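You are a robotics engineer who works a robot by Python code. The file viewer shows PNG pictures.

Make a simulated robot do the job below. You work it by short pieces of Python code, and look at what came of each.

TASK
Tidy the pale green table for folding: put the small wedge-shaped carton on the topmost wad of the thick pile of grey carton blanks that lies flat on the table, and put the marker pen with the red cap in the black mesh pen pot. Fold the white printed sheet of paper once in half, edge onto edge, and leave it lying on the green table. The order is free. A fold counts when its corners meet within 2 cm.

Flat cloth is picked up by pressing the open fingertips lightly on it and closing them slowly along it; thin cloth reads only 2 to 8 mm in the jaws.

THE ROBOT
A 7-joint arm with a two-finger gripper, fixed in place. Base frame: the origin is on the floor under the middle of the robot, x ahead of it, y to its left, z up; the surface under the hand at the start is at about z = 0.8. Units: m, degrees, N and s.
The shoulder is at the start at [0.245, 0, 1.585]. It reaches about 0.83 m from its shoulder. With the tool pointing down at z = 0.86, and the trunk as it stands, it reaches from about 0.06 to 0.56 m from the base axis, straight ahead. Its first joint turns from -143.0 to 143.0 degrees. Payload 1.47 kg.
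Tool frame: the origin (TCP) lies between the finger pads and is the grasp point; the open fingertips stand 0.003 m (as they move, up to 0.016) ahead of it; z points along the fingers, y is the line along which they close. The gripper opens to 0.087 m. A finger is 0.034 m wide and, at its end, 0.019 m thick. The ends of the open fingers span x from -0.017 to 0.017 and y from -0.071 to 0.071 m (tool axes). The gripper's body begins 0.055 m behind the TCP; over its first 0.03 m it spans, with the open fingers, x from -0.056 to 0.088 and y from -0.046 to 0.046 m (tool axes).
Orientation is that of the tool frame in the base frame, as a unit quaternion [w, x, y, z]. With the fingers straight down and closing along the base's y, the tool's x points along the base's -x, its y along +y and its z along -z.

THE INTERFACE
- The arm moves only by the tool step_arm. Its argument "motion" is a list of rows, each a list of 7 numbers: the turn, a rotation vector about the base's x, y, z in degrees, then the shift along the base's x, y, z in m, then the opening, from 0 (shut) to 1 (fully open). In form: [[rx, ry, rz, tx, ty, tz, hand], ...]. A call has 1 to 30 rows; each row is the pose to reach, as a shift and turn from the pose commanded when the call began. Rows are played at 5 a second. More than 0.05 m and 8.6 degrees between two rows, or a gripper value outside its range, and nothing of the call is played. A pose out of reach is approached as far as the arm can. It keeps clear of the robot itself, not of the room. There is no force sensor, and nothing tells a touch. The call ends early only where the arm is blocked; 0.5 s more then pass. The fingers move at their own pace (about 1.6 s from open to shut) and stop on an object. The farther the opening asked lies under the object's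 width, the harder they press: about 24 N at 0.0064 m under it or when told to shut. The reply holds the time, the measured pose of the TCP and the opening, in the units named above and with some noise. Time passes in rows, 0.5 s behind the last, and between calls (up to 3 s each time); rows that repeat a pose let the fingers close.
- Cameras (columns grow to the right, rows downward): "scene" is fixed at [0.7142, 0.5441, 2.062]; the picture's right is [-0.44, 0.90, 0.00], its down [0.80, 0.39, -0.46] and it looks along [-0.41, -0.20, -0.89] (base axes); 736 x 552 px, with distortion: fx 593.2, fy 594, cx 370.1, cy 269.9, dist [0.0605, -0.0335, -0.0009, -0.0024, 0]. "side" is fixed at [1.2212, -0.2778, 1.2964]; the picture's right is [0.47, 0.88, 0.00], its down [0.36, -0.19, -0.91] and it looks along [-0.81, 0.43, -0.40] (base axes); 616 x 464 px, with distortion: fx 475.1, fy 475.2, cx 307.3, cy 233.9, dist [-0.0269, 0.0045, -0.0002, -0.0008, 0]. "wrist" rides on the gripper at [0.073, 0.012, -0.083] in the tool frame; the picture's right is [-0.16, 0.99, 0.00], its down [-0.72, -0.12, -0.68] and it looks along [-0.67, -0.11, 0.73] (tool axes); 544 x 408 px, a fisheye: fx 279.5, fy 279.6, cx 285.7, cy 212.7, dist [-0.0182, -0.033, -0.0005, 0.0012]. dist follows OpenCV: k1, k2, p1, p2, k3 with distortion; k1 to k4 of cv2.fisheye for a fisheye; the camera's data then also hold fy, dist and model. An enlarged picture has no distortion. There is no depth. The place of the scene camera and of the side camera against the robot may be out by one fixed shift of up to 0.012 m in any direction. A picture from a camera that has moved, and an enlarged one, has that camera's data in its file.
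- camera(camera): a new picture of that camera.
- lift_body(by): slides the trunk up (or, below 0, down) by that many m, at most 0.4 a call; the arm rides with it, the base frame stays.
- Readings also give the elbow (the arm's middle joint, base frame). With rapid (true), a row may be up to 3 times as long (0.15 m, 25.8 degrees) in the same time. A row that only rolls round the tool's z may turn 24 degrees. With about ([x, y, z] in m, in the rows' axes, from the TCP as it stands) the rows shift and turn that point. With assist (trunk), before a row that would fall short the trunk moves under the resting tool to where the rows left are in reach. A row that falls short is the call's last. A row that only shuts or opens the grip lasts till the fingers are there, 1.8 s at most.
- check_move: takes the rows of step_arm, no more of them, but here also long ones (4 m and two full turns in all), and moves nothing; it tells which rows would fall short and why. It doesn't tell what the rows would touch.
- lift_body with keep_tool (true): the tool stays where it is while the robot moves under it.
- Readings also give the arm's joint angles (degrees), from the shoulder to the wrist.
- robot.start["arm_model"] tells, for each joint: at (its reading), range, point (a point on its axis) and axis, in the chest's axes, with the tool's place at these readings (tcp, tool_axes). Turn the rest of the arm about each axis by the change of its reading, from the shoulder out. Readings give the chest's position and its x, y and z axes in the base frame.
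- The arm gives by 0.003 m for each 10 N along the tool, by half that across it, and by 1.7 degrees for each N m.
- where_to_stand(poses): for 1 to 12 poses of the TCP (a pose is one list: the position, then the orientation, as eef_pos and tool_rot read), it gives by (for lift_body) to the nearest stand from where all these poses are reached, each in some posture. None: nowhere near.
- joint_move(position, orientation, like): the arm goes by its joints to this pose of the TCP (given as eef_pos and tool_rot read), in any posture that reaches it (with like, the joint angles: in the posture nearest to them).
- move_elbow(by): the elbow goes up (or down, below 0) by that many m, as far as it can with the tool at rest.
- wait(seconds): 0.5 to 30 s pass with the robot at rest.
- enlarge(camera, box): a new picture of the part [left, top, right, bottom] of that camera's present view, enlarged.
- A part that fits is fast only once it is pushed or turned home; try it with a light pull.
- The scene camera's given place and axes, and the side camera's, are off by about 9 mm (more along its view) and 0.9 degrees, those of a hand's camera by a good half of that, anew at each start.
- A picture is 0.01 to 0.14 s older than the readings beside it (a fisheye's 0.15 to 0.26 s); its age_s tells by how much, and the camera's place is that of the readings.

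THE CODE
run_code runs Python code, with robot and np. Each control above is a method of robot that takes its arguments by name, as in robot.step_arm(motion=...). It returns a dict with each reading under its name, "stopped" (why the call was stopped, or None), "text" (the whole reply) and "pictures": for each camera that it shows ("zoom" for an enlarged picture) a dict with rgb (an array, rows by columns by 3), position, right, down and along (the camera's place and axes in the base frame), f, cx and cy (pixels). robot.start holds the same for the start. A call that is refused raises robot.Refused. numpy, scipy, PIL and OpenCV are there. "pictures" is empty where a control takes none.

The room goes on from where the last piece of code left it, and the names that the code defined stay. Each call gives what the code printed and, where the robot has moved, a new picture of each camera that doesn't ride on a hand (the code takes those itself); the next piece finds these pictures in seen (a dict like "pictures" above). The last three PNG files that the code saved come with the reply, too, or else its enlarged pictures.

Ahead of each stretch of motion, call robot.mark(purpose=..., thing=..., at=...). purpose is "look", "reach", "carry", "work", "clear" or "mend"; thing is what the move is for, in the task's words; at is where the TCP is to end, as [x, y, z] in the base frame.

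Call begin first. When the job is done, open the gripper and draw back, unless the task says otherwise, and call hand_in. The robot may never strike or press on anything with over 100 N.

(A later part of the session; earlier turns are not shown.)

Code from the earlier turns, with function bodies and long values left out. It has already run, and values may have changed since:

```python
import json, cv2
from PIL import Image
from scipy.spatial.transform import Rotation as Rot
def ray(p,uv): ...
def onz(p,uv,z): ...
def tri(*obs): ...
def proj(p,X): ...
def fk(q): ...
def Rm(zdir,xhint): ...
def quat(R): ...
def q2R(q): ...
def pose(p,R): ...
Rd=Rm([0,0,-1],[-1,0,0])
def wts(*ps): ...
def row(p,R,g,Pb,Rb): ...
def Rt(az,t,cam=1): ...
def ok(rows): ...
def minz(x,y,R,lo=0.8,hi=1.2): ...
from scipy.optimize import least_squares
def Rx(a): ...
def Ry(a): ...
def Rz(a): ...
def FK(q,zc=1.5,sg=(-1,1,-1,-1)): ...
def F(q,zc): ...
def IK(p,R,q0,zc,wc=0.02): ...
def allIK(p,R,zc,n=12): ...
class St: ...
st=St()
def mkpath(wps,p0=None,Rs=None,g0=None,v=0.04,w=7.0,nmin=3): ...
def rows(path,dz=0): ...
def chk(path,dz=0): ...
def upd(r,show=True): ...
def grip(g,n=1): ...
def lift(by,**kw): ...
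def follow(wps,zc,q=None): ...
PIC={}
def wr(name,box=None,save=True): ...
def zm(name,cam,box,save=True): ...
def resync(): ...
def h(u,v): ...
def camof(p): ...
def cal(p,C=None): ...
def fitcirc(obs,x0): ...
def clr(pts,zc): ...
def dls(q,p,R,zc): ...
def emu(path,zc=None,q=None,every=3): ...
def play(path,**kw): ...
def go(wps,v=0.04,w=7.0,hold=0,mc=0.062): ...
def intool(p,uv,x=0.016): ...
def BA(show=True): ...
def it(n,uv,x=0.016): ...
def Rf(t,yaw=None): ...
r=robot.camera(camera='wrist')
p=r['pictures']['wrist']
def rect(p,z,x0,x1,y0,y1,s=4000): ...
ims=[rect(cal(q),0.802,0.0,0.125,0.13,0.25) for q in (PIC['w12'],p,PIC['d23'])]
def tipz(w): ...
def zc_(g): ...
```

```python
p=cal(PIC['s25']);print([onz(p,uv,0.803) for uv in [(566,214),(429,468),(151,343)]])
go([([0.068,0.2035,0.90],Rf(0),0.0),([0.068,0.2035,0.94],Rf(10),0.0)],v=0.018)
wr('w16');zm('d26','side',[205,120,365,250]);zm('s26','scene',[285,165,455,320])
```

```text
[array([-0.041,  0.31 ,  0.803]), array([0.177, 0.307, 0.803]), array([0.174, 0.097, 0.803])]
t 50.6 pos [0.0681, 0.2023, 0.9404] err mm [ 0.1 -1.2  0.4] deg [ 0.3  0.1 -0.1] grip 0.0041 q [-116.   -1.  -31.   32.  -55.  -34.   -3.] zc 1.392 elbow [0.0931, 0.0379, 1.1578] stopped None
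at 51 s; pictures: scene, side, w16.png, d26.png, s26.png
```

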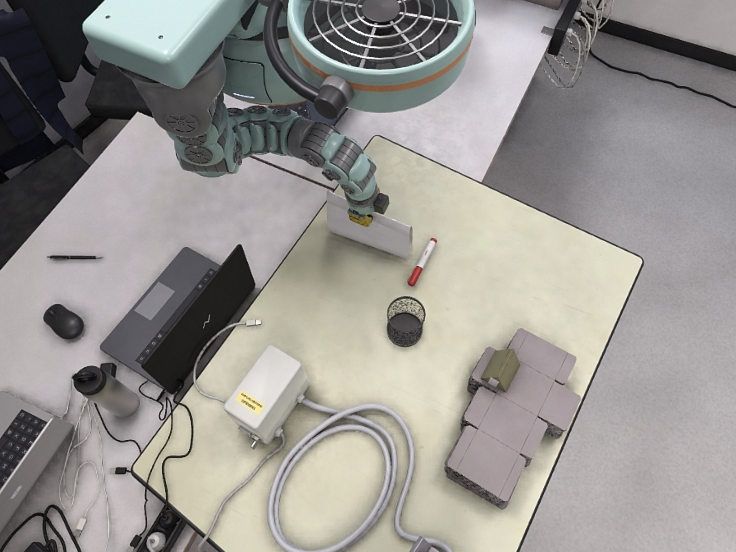

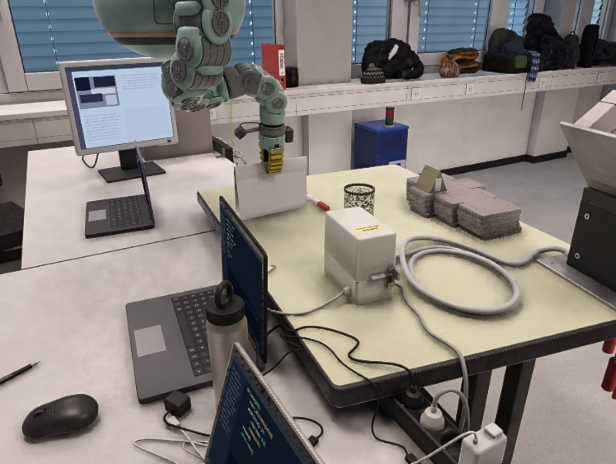

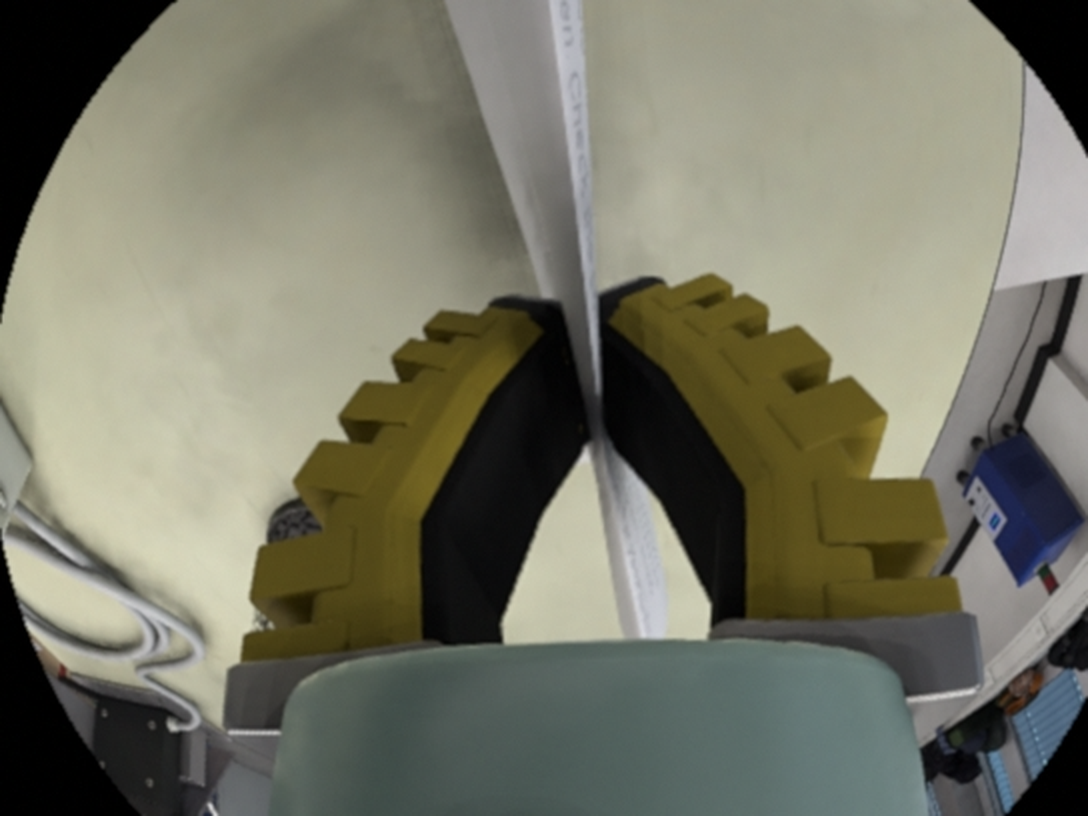

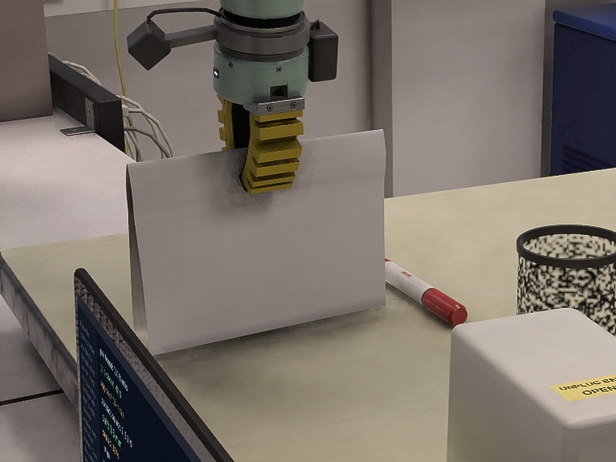

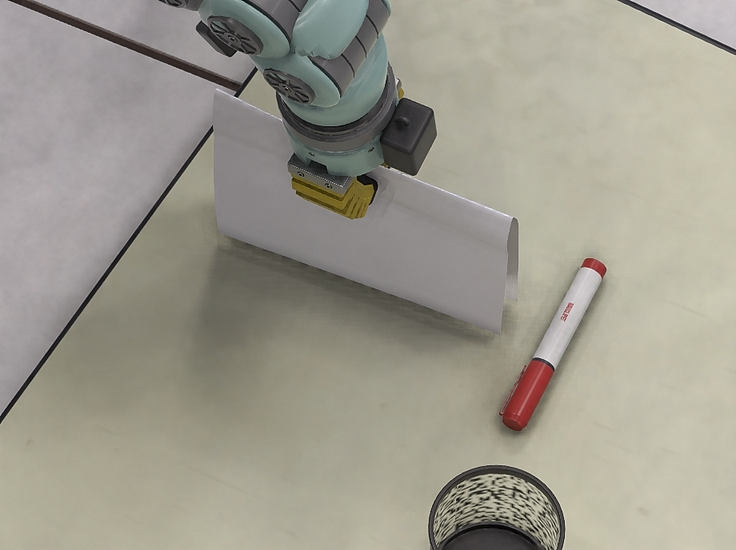

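```python
a,b=cal(PIC['d26']),cal(PIC['s26'])
for n,u,v in (('near -y',(151,354),(218,234)),('near +y',(386,305),(500,334)),('top -y',(127,164),(216,89)),('top +y',(383,129),(515,217))): print(n,tri((a,u),(b,v)))
for z in (0.805,0.815,0.825): print(z,onz(b,(517,300),z),onz(a,(134,333),z))
zm('d27','side',[225,160,275,230]);zm('s27','scene',[385,212,430,265]);
```

```text
near -y (array([0.082, 0.1  , 0.81 ]), [0.0002, 0.0002])
near +y (array([0.068, 0.309, 0.807]), [0.0008, 0.0008])
top -y (array([0.06 , 0.1  , 0.954]), [0.0004, 0.0004])
top +y (array([0.065, 0.31 , 0.953]), [0.0006, 0.0006])
0.805 [0.038 0.307 0.805] [0.02  0.109 0.805]
0.815 [0.043 0.309 0.815] [0.045 0.101 0.815]
0.825 [0.048 0.311 0.825] [0.069 0.092 0.825]
at 51 s; pictures: d27.png, s27.png
```

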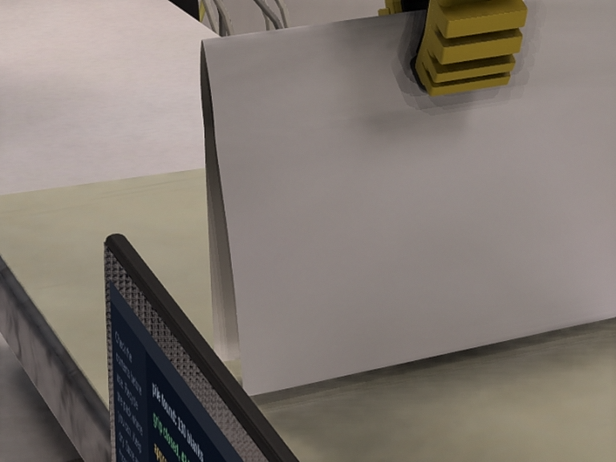

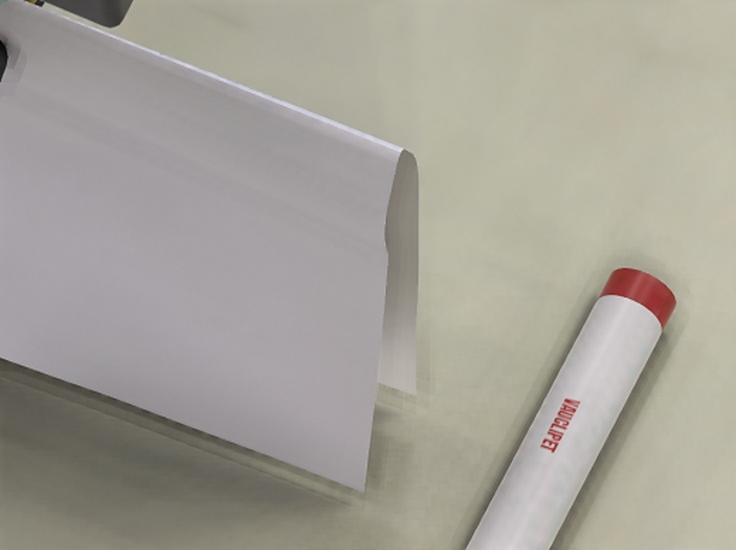

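```python
outl0=np.array([it('w6',uv)[1:] for uv in [(500,296),(432,318),(404,355),(349,412),(303,472),(255,590)]]);outl5=np.array([it('w3',uv)[1:] for uv in [(364,328),(314,355),(297,385),(268,440),(247,505),(229,600)]])
for t in (40,50,55):
    print(t,[(-o[:,0]*np.sin(np.radians(t))+o[:,1]*np.cos(np.radians(t))).max().round(4) for o in (outl0,outl5)])
w=[([0.097,0.2035,0.938],Rf(30),0.0),([0.138,0.203,0.91],Rf(46),0.0)]
w2=[([0.172,0.2025,0.872],Rf(52),0.0),([0.192,0.202,0.838],Rf(52),0.0),([0.225,0.202,0.86],Rf(40),0.0)]
pth=mkpath(w+w2,v=0.02,w=6);t=chk(pth);print(t);emu(pth)
if 'every' in t:
    robot.mark(purpose='work',thing='white printed sheet of paper',at=[0.192,0.202,0.838])
    go(w,v=0.02,w=6)
    wr('w17');zm('d28','side',[205,120,365,250]);zm('s28','scene',[285,165,455,320])
```

```text
40 [np.float64(0.0262), np.float64(0.0402)]
50 [np.float64(0.0282), np.float64(0.0462)]
55 [np.float64(0.0289), np.float64(0.0487)]
every row is in reach
2 [0.082 0.203 0.939] [-106.   -3.  -32.   33.  -43.  -35.  -17.] e 0.0 clr 0.094 elbow [0.114 0.048 1.151]
5 [0.119 0.203 0.926] [-70.  -6. -34.  31. -35. -39. -45.] e 0.0 clr 0.077 elbow [0.146 0.091 1.143]
8 [0.162 0.203 0.885] [-20.  -7. -30.  23. -43. -39. -68.] e 0.0 clr 0.074 elbow [0.209 0.143 1.119]
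11 [0.193 0.202 0.838] [ -2.  -4. -23.  15. -32. -36. -67.] e 0.0 clr 0.088 elbow [0.261 0.136 1.083]
14 [0.225 0.202 0.86 ] [-17.  -5. -28.  22. -42. -37. -69.] e 0.0 clr 0.083 elbow [0.237 0.144 1.109]
t 53.3 pos [0.1373, 0.2023, 0.9108] err mm [-0.7 -0.7  0.8] deg [-0.  -0.1 -0.1] grip 0.0041 q [-44.  -7. -34.  27. -40. -39. -60.] zc 1.3939 elbow [0.1723, 0.1219, 1.1397] stopped None
at 53 s; pictures: scene, side, w17.png, d28.png, s28.png
```

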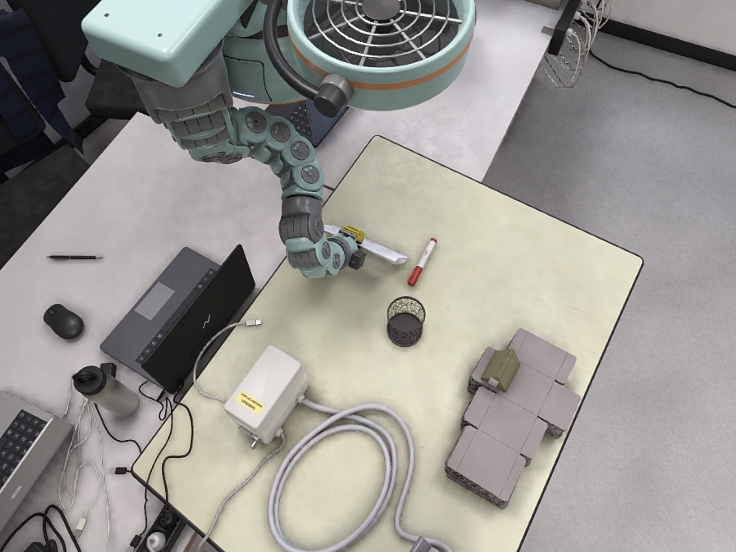

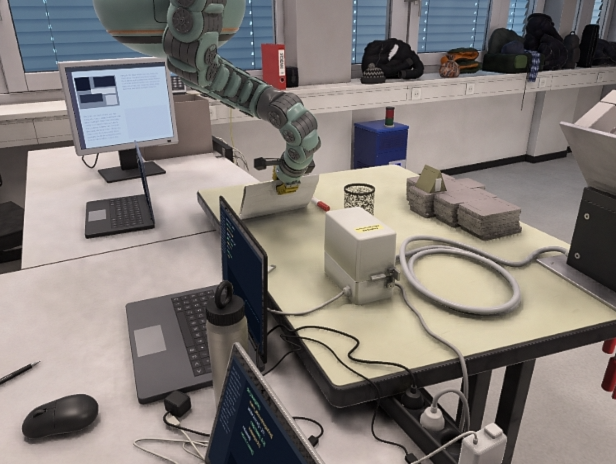

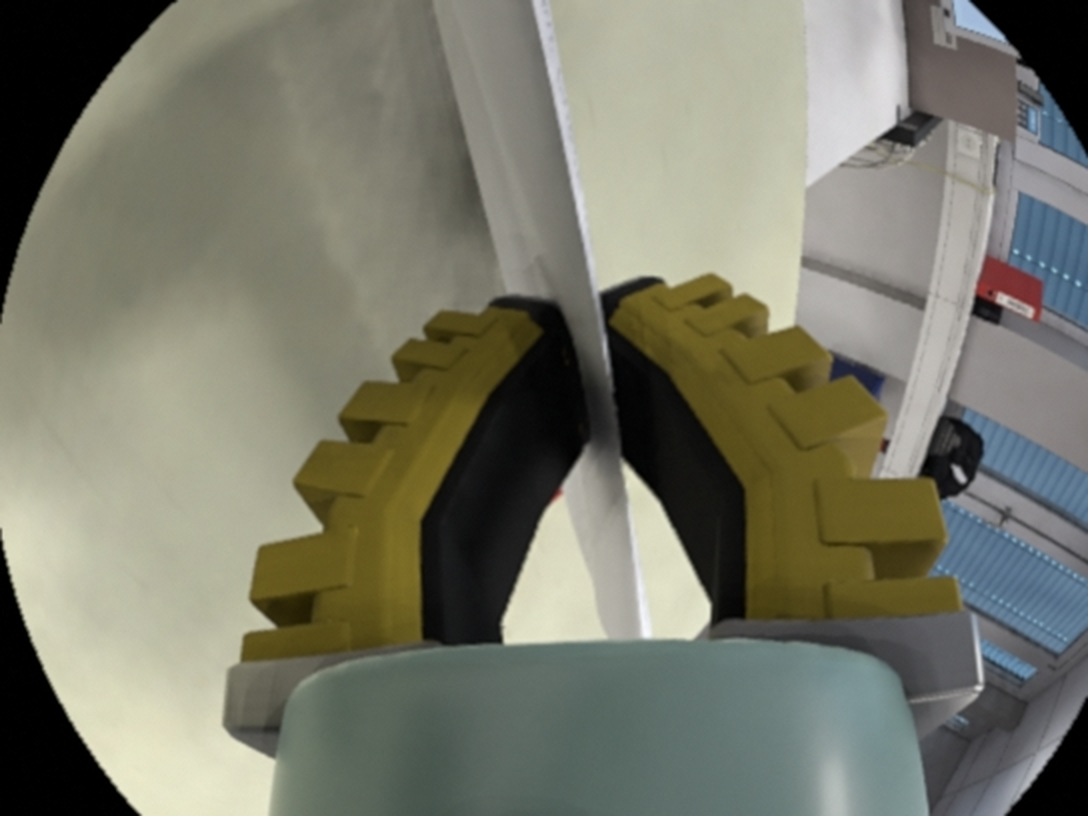

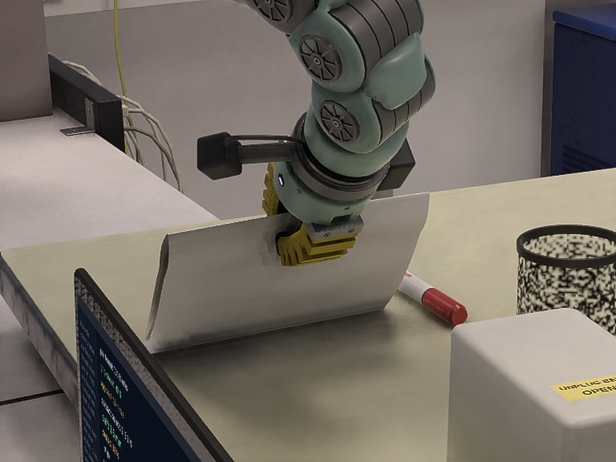

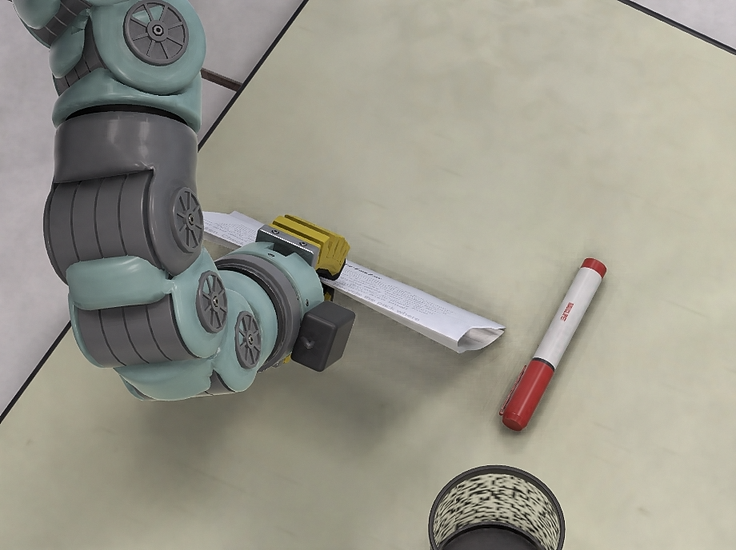

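```python
a=zm('d29','side',[232,170,282,228]);b=zm('s29','scene',[378,228,418,272]);c_=zm('d30','side',[270,165,330,220])
a,b=cal(PIC['d28']),cal(PIC['s28'])
print(onz(a,(150,352),0.803),onz(a,(384,308),0.803),onz(b,(505,328),0.803),onz(b,(235,211),0.803),tri((a,(429,193)),(b,(459,351))))
```

```text
[0.06  0.107 0.803] [0.065 0.309 0.803] [0.06  0.309 0.803] [0.056 0.1   0.803] (array([0.146, 0.31 , 0.921]), [0.0025, 0.0025])
at 53 s; pictures: d29.png, s29.png, d30.png
```

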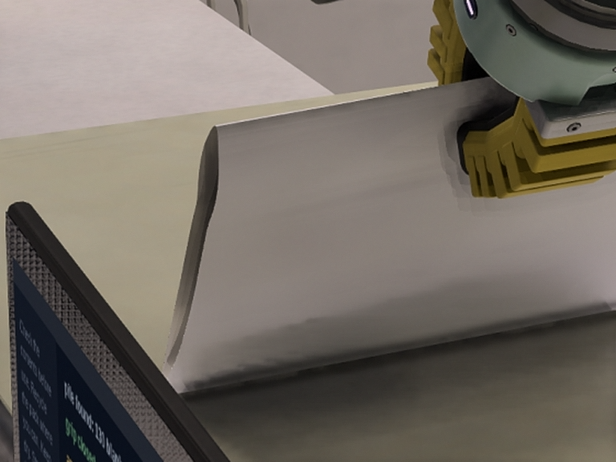

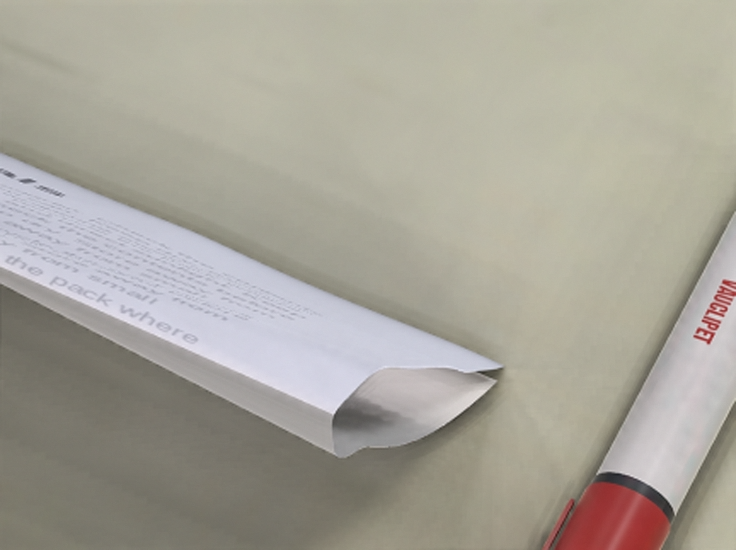

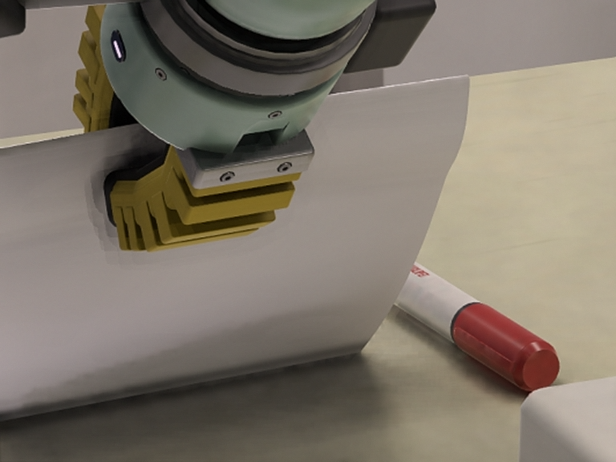

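```python
go([([0.170,0.2025,0.875],Rf(52),0.0),([0.192,0.202,0.842],Rf(52),0.0)],v=0.016,w=6)
wr('w18');zm('d31','side',[205,130,365,260]);zm('s31','scene',[285,185,455,340])
```

```text
t 55.4 pos [0.1928, 0.201, 0.8419] err mm [ 0.8 -1.  -0.1] deg [ 0.1 -0.   0. ] grip 0.0041 q [  1.  -5. -24.  16. -38. -36. -69.] zc 1.391 elbow [0.2622, 0.1421, 1.0868] stopped None
at 55 s; pictures: scene, side, w18.png, d31.png, s31.png
```

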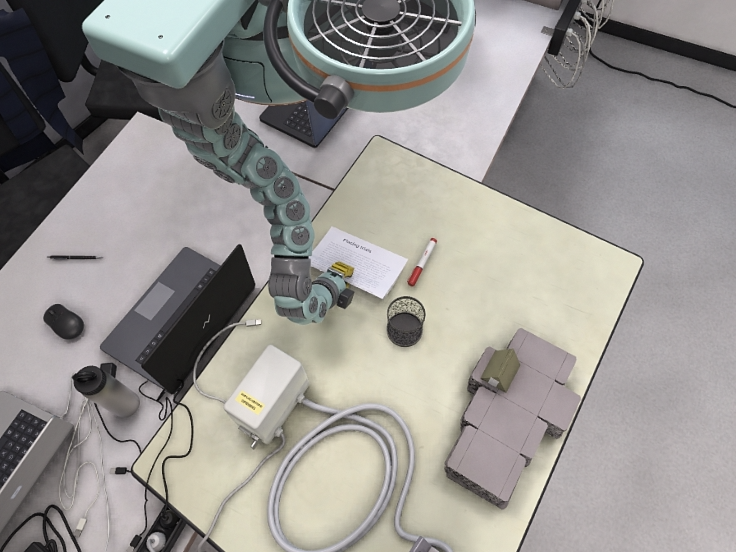

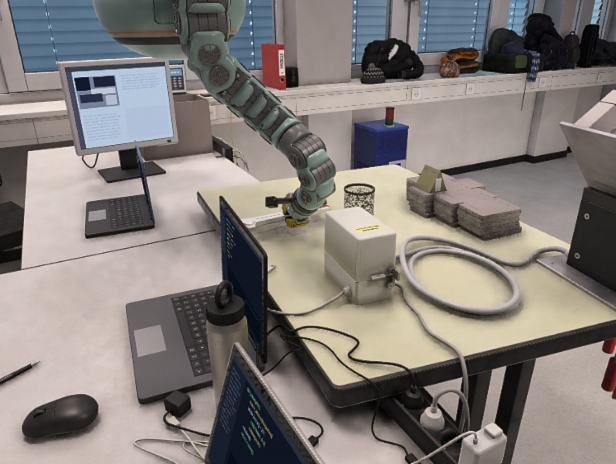

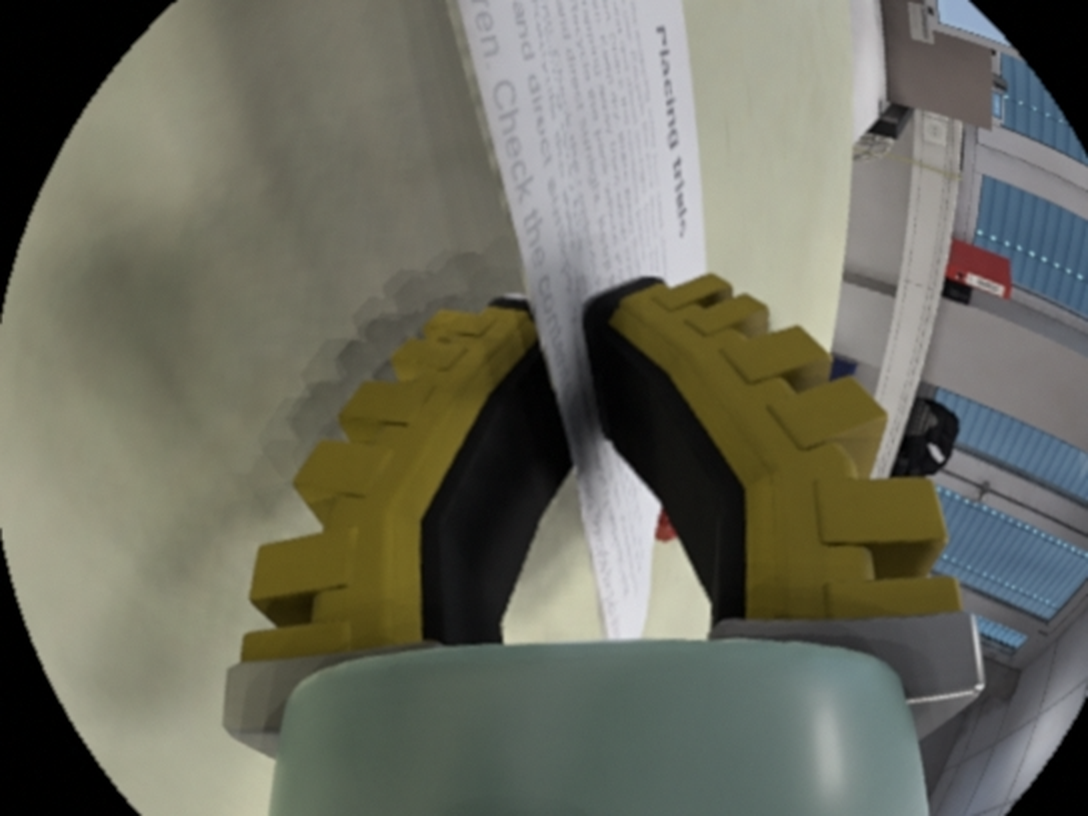

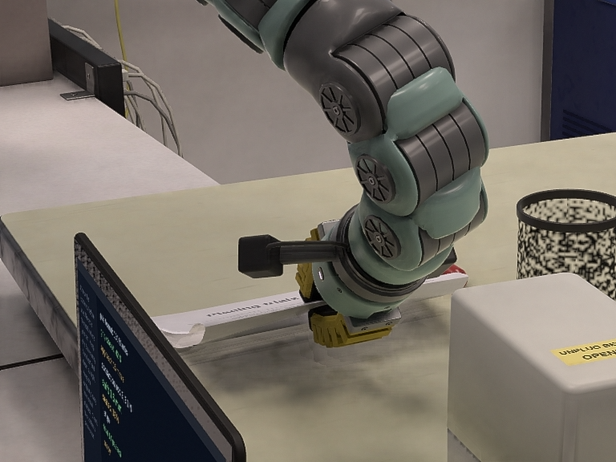

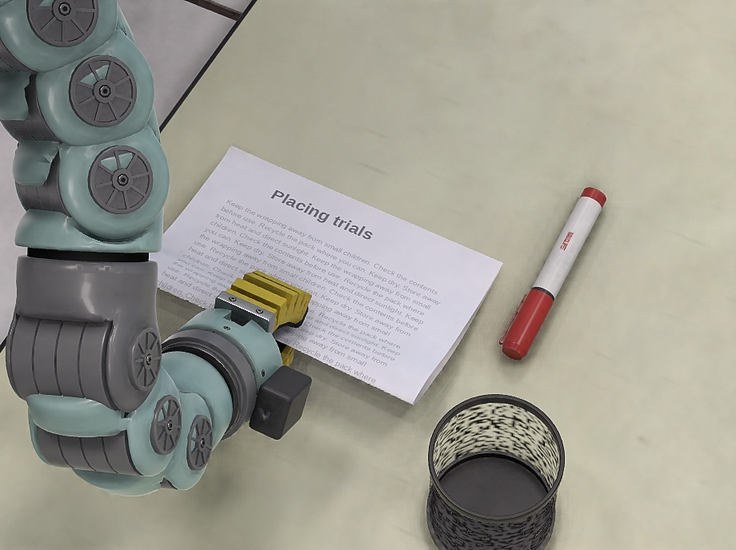

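```python
robot.mark(purpose='clear',thing='white printed sheet of paper',at=[0.24,0.202,0.86])
w=[([0.222,0.202,0.843],Rf(42),0.22),([0.243,0.202,0.858],Rf(25),0.22)]
pth=mkpath(w,v=0.016,w=6,g0=0.22);t=chk(pth);print(t,emu(pth,every=0))
if 'every' in t:
    play([(st.p,st.R,0.22)]+pth)
    wr('w19');zm('d32','side',[205,150,345,260]);zm('s32','scene',[285,185,455,340])
```

```text
every row is in reach (array([-25.404,  -6.851, -33.703,  23.964, -56.902, -31.767, -70.327]), np.float64(0.07584571804874798))
t 57.8 pos [0.2437, 0.2009, 0.8585] err mm [ 0.7 -1.1  0.5] deg [-0.1  0.1 -0.1] grip 0.0216 q [-30.  -6. -31.  25. -50. -33. -67.] zc 1.3938 elbow [0.2042, 0.1376, 1.128] stopped None
at 58 s; pictures: scene, side, w19.png, d32.png, s32.png
```

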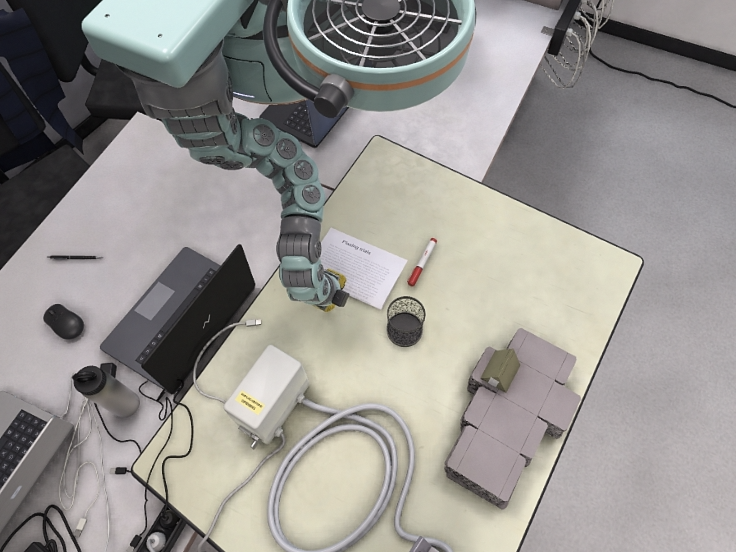

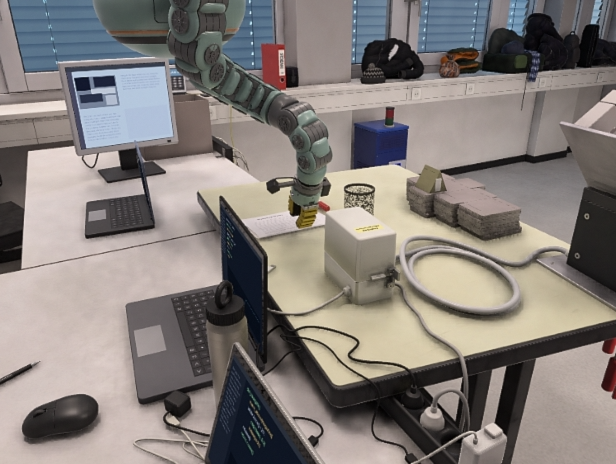

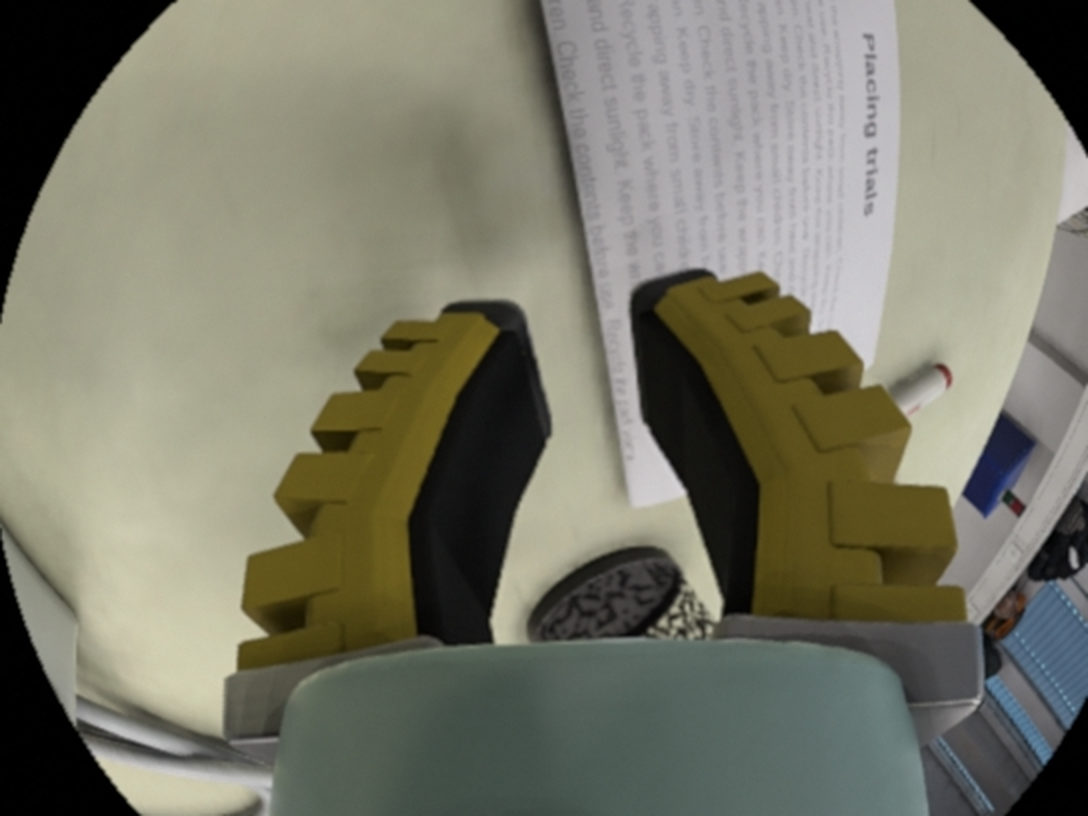

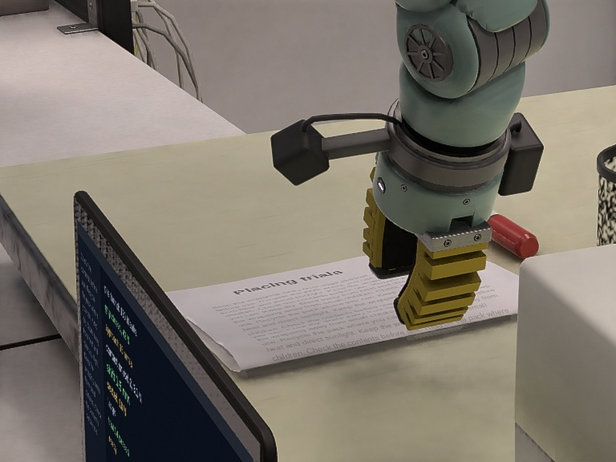

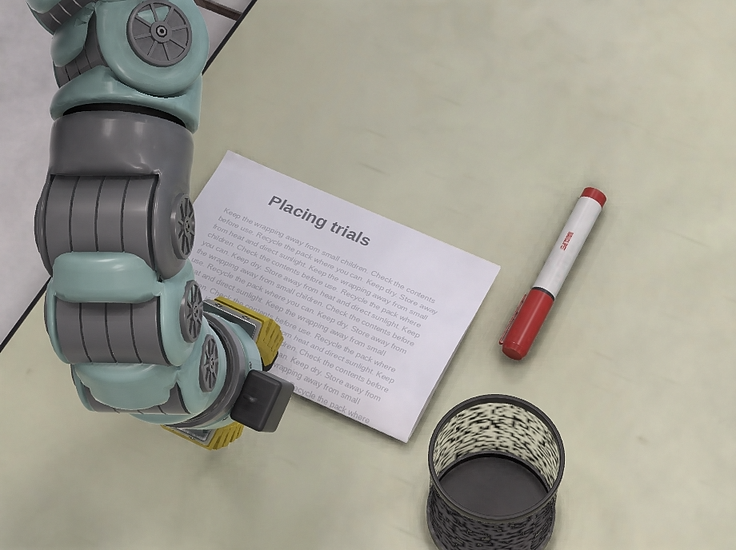

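```python
zm('d33','side',[232,205,282,245]);zm('s33','scene',[372,250,418,312]);zm('s34','scene',[318,218,352,246])
a,b=cal(PIC['d32']),cal(PIC['s32'])
print(onz(b,(229,150),0.803),onz(b,(501,265),0.803),onz(b,(407,442),0.808),tri((cal(PIC['w19']),h(632,507)),(b,(407,442))))
```

```text
[0.065 0.1   0.803] [0.066 0.309 0.803] [0.214 0.309 0.808] (array([0.215, 0.309, 0.808]), [0.0014, 0.0014])
at 58 s; pictures: d33.png, s33.png, s34.png
```

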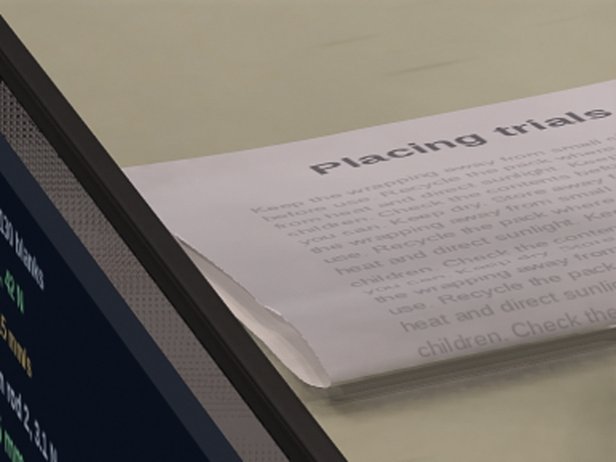

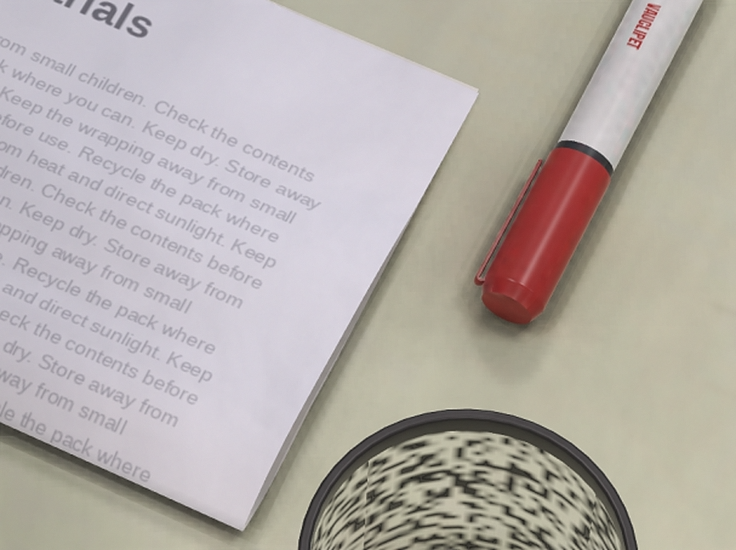

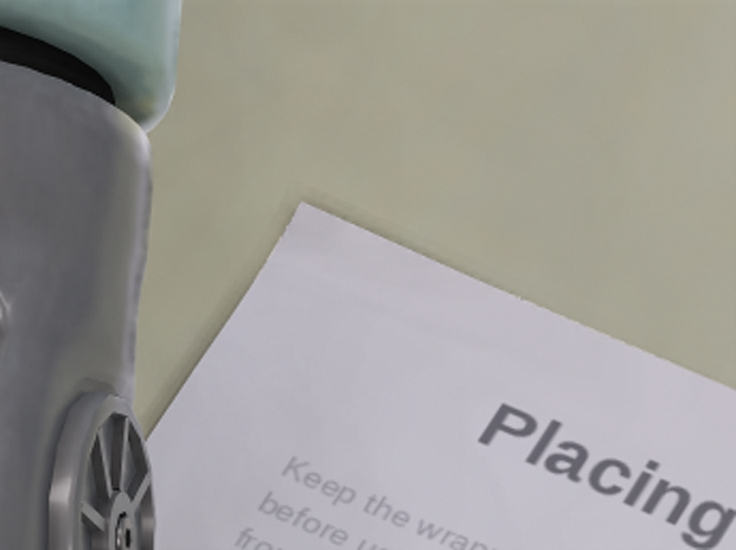

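```python
robot.mark(purpose='work',thing='white printed sheet of paper',at=[0.204,0.2045,0.8085])
Rmid=Rot.from_rotvec(0.5*Rot.from_matrix(Rd@st.R.T).as_rotvec()).as_matrix()@st.R
w=[([0.222,0.203,0.862],Rmid,0.7),([0.204,0.2045,0.838],Rd,0.88)]
pth=mkpath(w,w=7.5)
pth+=mkpath([([0.204,0.2045,0.8085],Rd,0.88)],p0=w[-1][0],Rs=Rd,g0=0.88,v=0.01);pth+=[pth[-1]]*2
t=chk(pth);print(t,emu(pth,every=0))
if 'every' in t:
    play(pth)
    wr('w20');zm('d34','side',[215,165,335,255]);zm('s35','scene',[285,185,455,340])
```

```text
every row is in reach (array([-44.379,  -8.541, -30.068,  20.136, -64.568, -19.995,  53.853]), np.float64(0.05833069170162479))
t 62.2 pos [0.2036, 0.2042, 0.8089] err mm [-0.4 -0.3  0.4] deg [0.  0.1 0. ] grip 0.0773 q [-60.  -6. -26.  22. -53. -23.  62.] zc 1.3911 elbow [0.1361, 0.0786, 1.1037] stopped None
at 62 s; pictures: scene, side, w20.png, d34.png, s35.png
```

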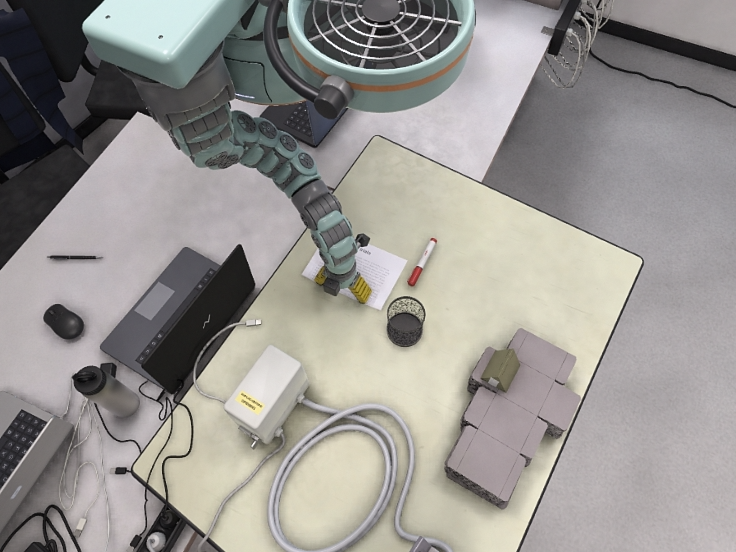

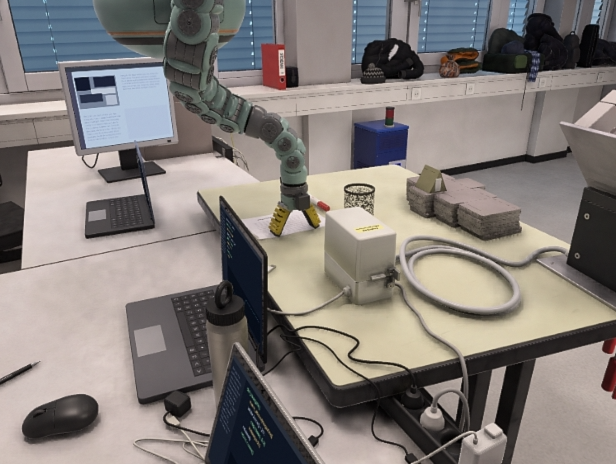

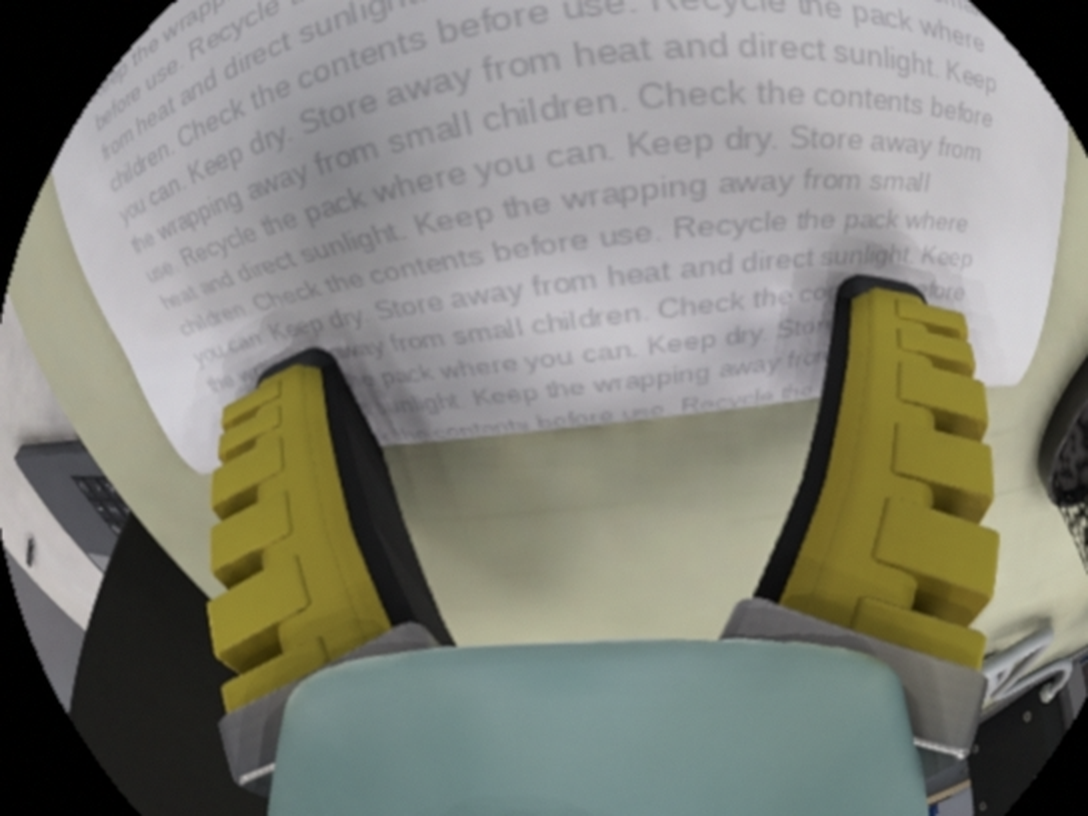

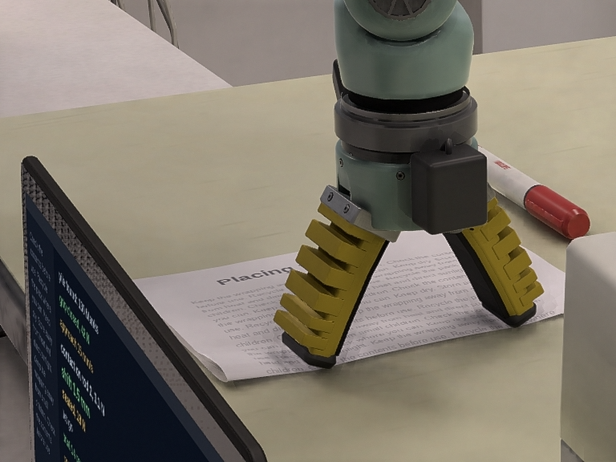

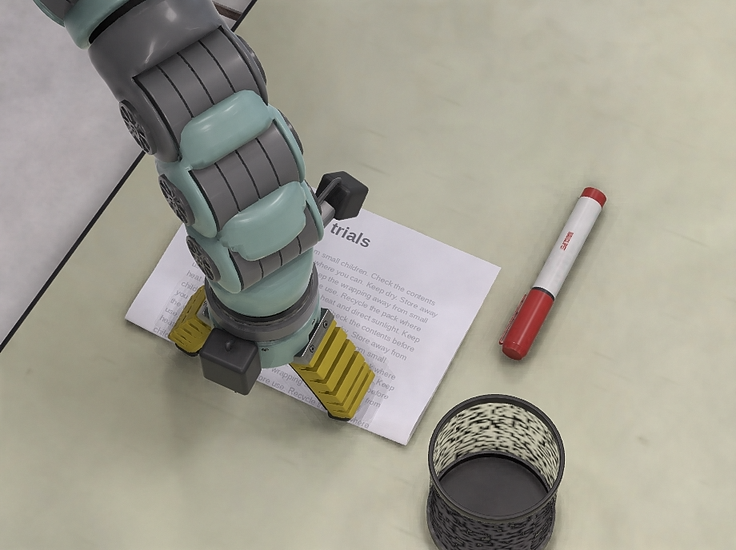

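```python
play([(np.array([0.204,0.2045,z]),Rd,0.88) for z in (0.8065,0.805,0.805)])
zm('d35','side',[232,205,312,250])
robot.mark(purpose='reach',thing='black mesh pen pot',at=[0.236,0.379,0.885])
w=[([0.204,0.2055,0.845],Rd,0.88),([0.215,0.255,0.925],Rd,1.0),([0.236,0.379,0.935],Rd,1.0)]
r=go(w,v=0.035)
wr('w21');zm('d36','side',[232,195,332,250])
```

```text
t 62.9 pos [0.2038, 0.2044, 0.8085] err mm [-0.2 -0.1  3.5] deg [0.  0.1 0. ] grip 0.0778 q [-60.  -6. -26.  22. -53. -23.  61.] zc 1.3913 elbow [0.138, 0.0779, 1.1001] stopped None
t 65.4 pos [0.2347, 0.3781, 0.9366] err mm [-1.3 -0.9  1.6] deg [-0.1  0.  -0.1] grip 0.0867 q [-57.   8. -28.  16. -49. -33.  78.] zc 1.391 elbow [0.2001, 0.2186, 1.1633] stopped None
at 65 s; pictures: scene, side, d35.png, w21.png, d36.png
```

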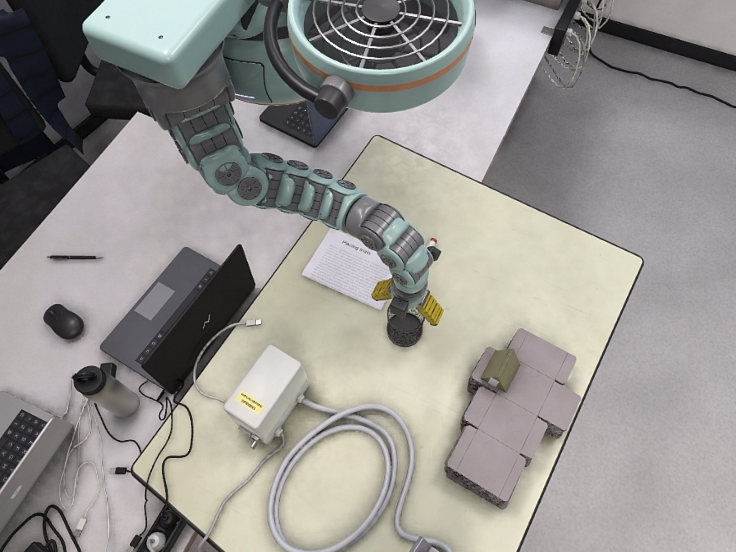

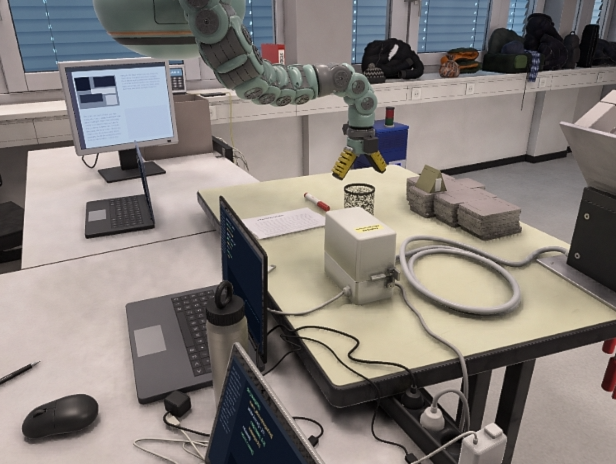

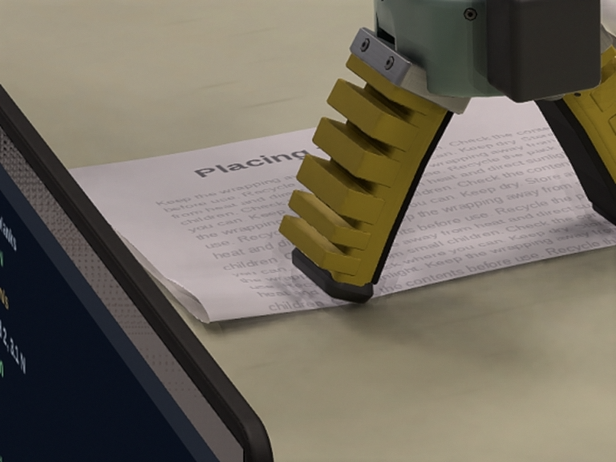

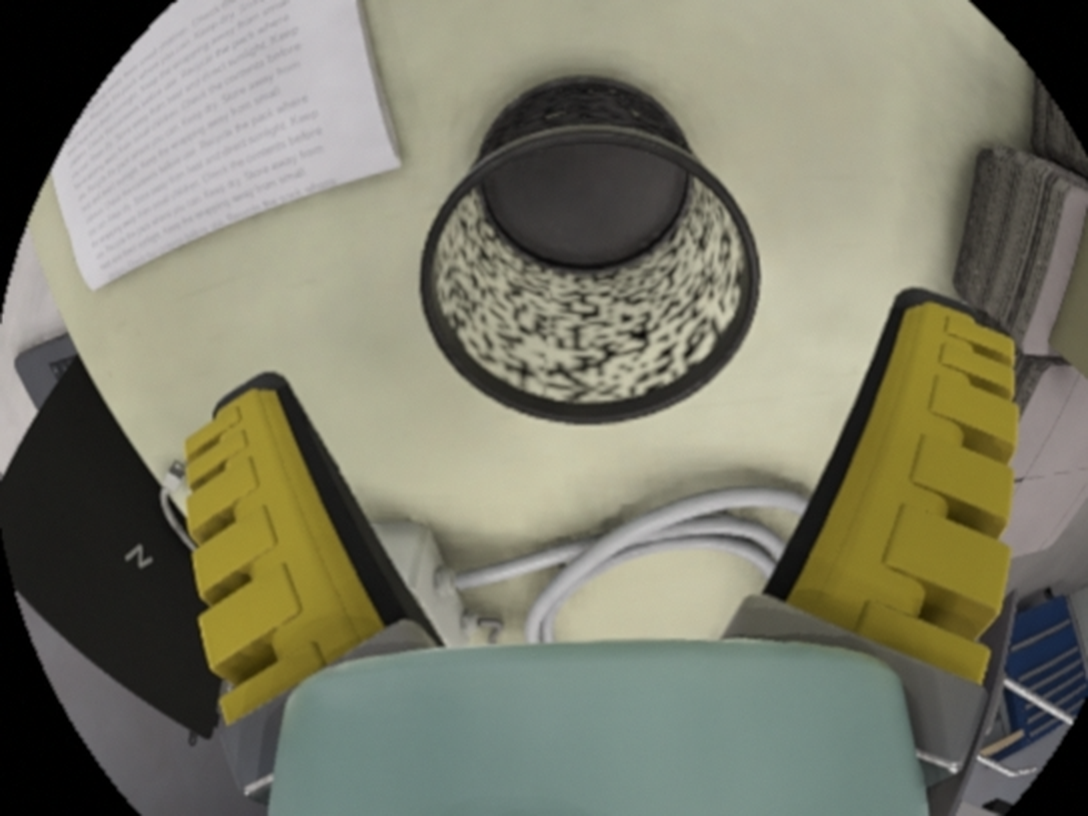

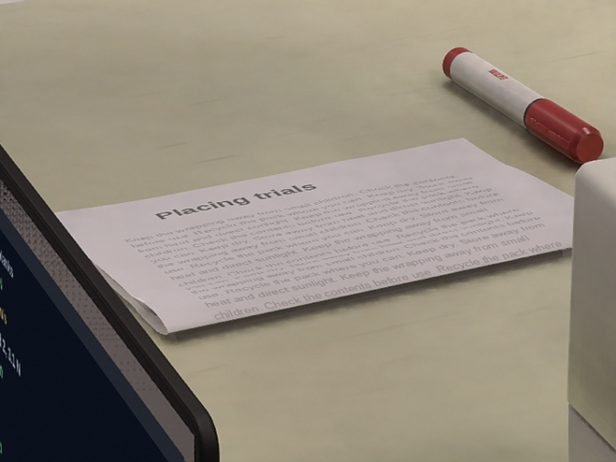

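```python
rim=[h(420,280),h(590,125),h(760,272),h(590,424),h(470,175),h(715,180),h(470,385),h(715,375)]
c,e=fitcirc([('w21',rim),('s35',[(428,460),(565,458),(497,395),(497,520)]),('d13',[(245,228),(365,228)])],[0.235,0.385,0.9,0.042]);print(c.round(4),e)
pts=np.array([onz(cal(PIC['w21']),uv,0.898)[:2] for uv in rim]);s=least_squares(lambda x:np.linalg.norm(pts-x[:2],axis=1)-x[2],[0.236,0.379,0.04]).x;print(s.round(4))
POT1=(c[:2]+s[:2])/2
w2=[([*POT1,0.884],Rd,1.0),([*POT1,0.92],Rd,0),([0.14,0.29,0.922],Rd,0),([0.015,0.195,0.912],Rd,0),([0.015,0.195,0.884],Rd,0),([0.02,0.21,0.925],Rd,1)]
pth=mkpath(w2);print(chk(pth));emu(pth);
if np.linalg.norm(POT1-[0.236,0.379])<0.006:
    go([([*POT1,0.883],Rd,1.0)],v=0.022)
    grip(0.3)
    wr('w22');zm('d37','side',[310,130,410,220])
```

```text
[0.235 0.379 0.898 0.042] [-1.1  1.   1.5  0.3 -0.9  0.4 -0.1  1.2  0.4 -1.5 -0.7 -1.2  1.9 -1. ]
[0.236 0.38  0.042]
every row is in reach
2 [0.236 0.379 0.885] [-52.   9. -25.  11. -42. -28.  86.] e 0.0 clr 0.127 elbow [0.225 0.225 1.144]
5 [0.236 0.379 0.9  ] [-53.   9. -26.  13. -44. -30.  83.] e 0.0 clr 0.125 elbow [0.217 0.223 1.149]
8 [0.236 0.379 0.918] [-55.   8. -27.  14. -47. -31.  81.] e 0.0 clr 0.123 elbow [0.21  0.221 1.156]
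11 [0.188 0.333 0.922] [-67.   4. -30.  20. -59. -32.  77.] e 0.0 clr 0.11 elbow [0.151 0.177 1.155]
14 [0.086 0.248 0.921] [-92.  -0. -36.  23. -71. -30.  89.] e 0.0 clr 0.074 elbow [0.083 0.089 1.167]
17 [0.015 0.195 0.907] [-103.   -0.  -35.   21.  -71.  -29.  108.] e 0.0 clr 0.072 elbow [0.064 0.047 1.161]
20 [0.016 0.197 0.885] [-99.  -1. -33.  19. -68. -28. 110.] e 0.0 clr 0.083 elbow [0.069 0.052 1.148]
23 [0.018 0.203 0.9  ] [-100.   -0.  -34.   20.  -69.  -29.  108.] e 0.0 clr 0.077 elbow [0.067 0.055 1.155]
26 [0.02  0.21  0.925] [-104.    1.  -36.   22.  -72.  -30.  106.] e 0.0 clr 0.067 elbow [0.063 0.057 1.169]
t 66.8 pos [0.2367, 0.3798, 0.8835] err mm [1.1 0.7 0.5] deg [ 0.1  0.  -0.1] grip 0.0867 q [-52.  10. -24.  11. -42. -28.  86.] zc 1.391 elbow [0.2239, 0.2243, 1.1447] stopped None
t 67.9 pos [0.2362, 0.3802, 0.8836] err mm [0.6 1.1 0.6] deg [0.1 0.  0. ] grip 0.0796 q [-52.  10. -24.  11. -42. -28.  86.] zc 1.391 elbow [0.2262, 0.2229, 1.1443] stopped None
at 68 s; pictures: scene, side, w22.png, d37.png
```

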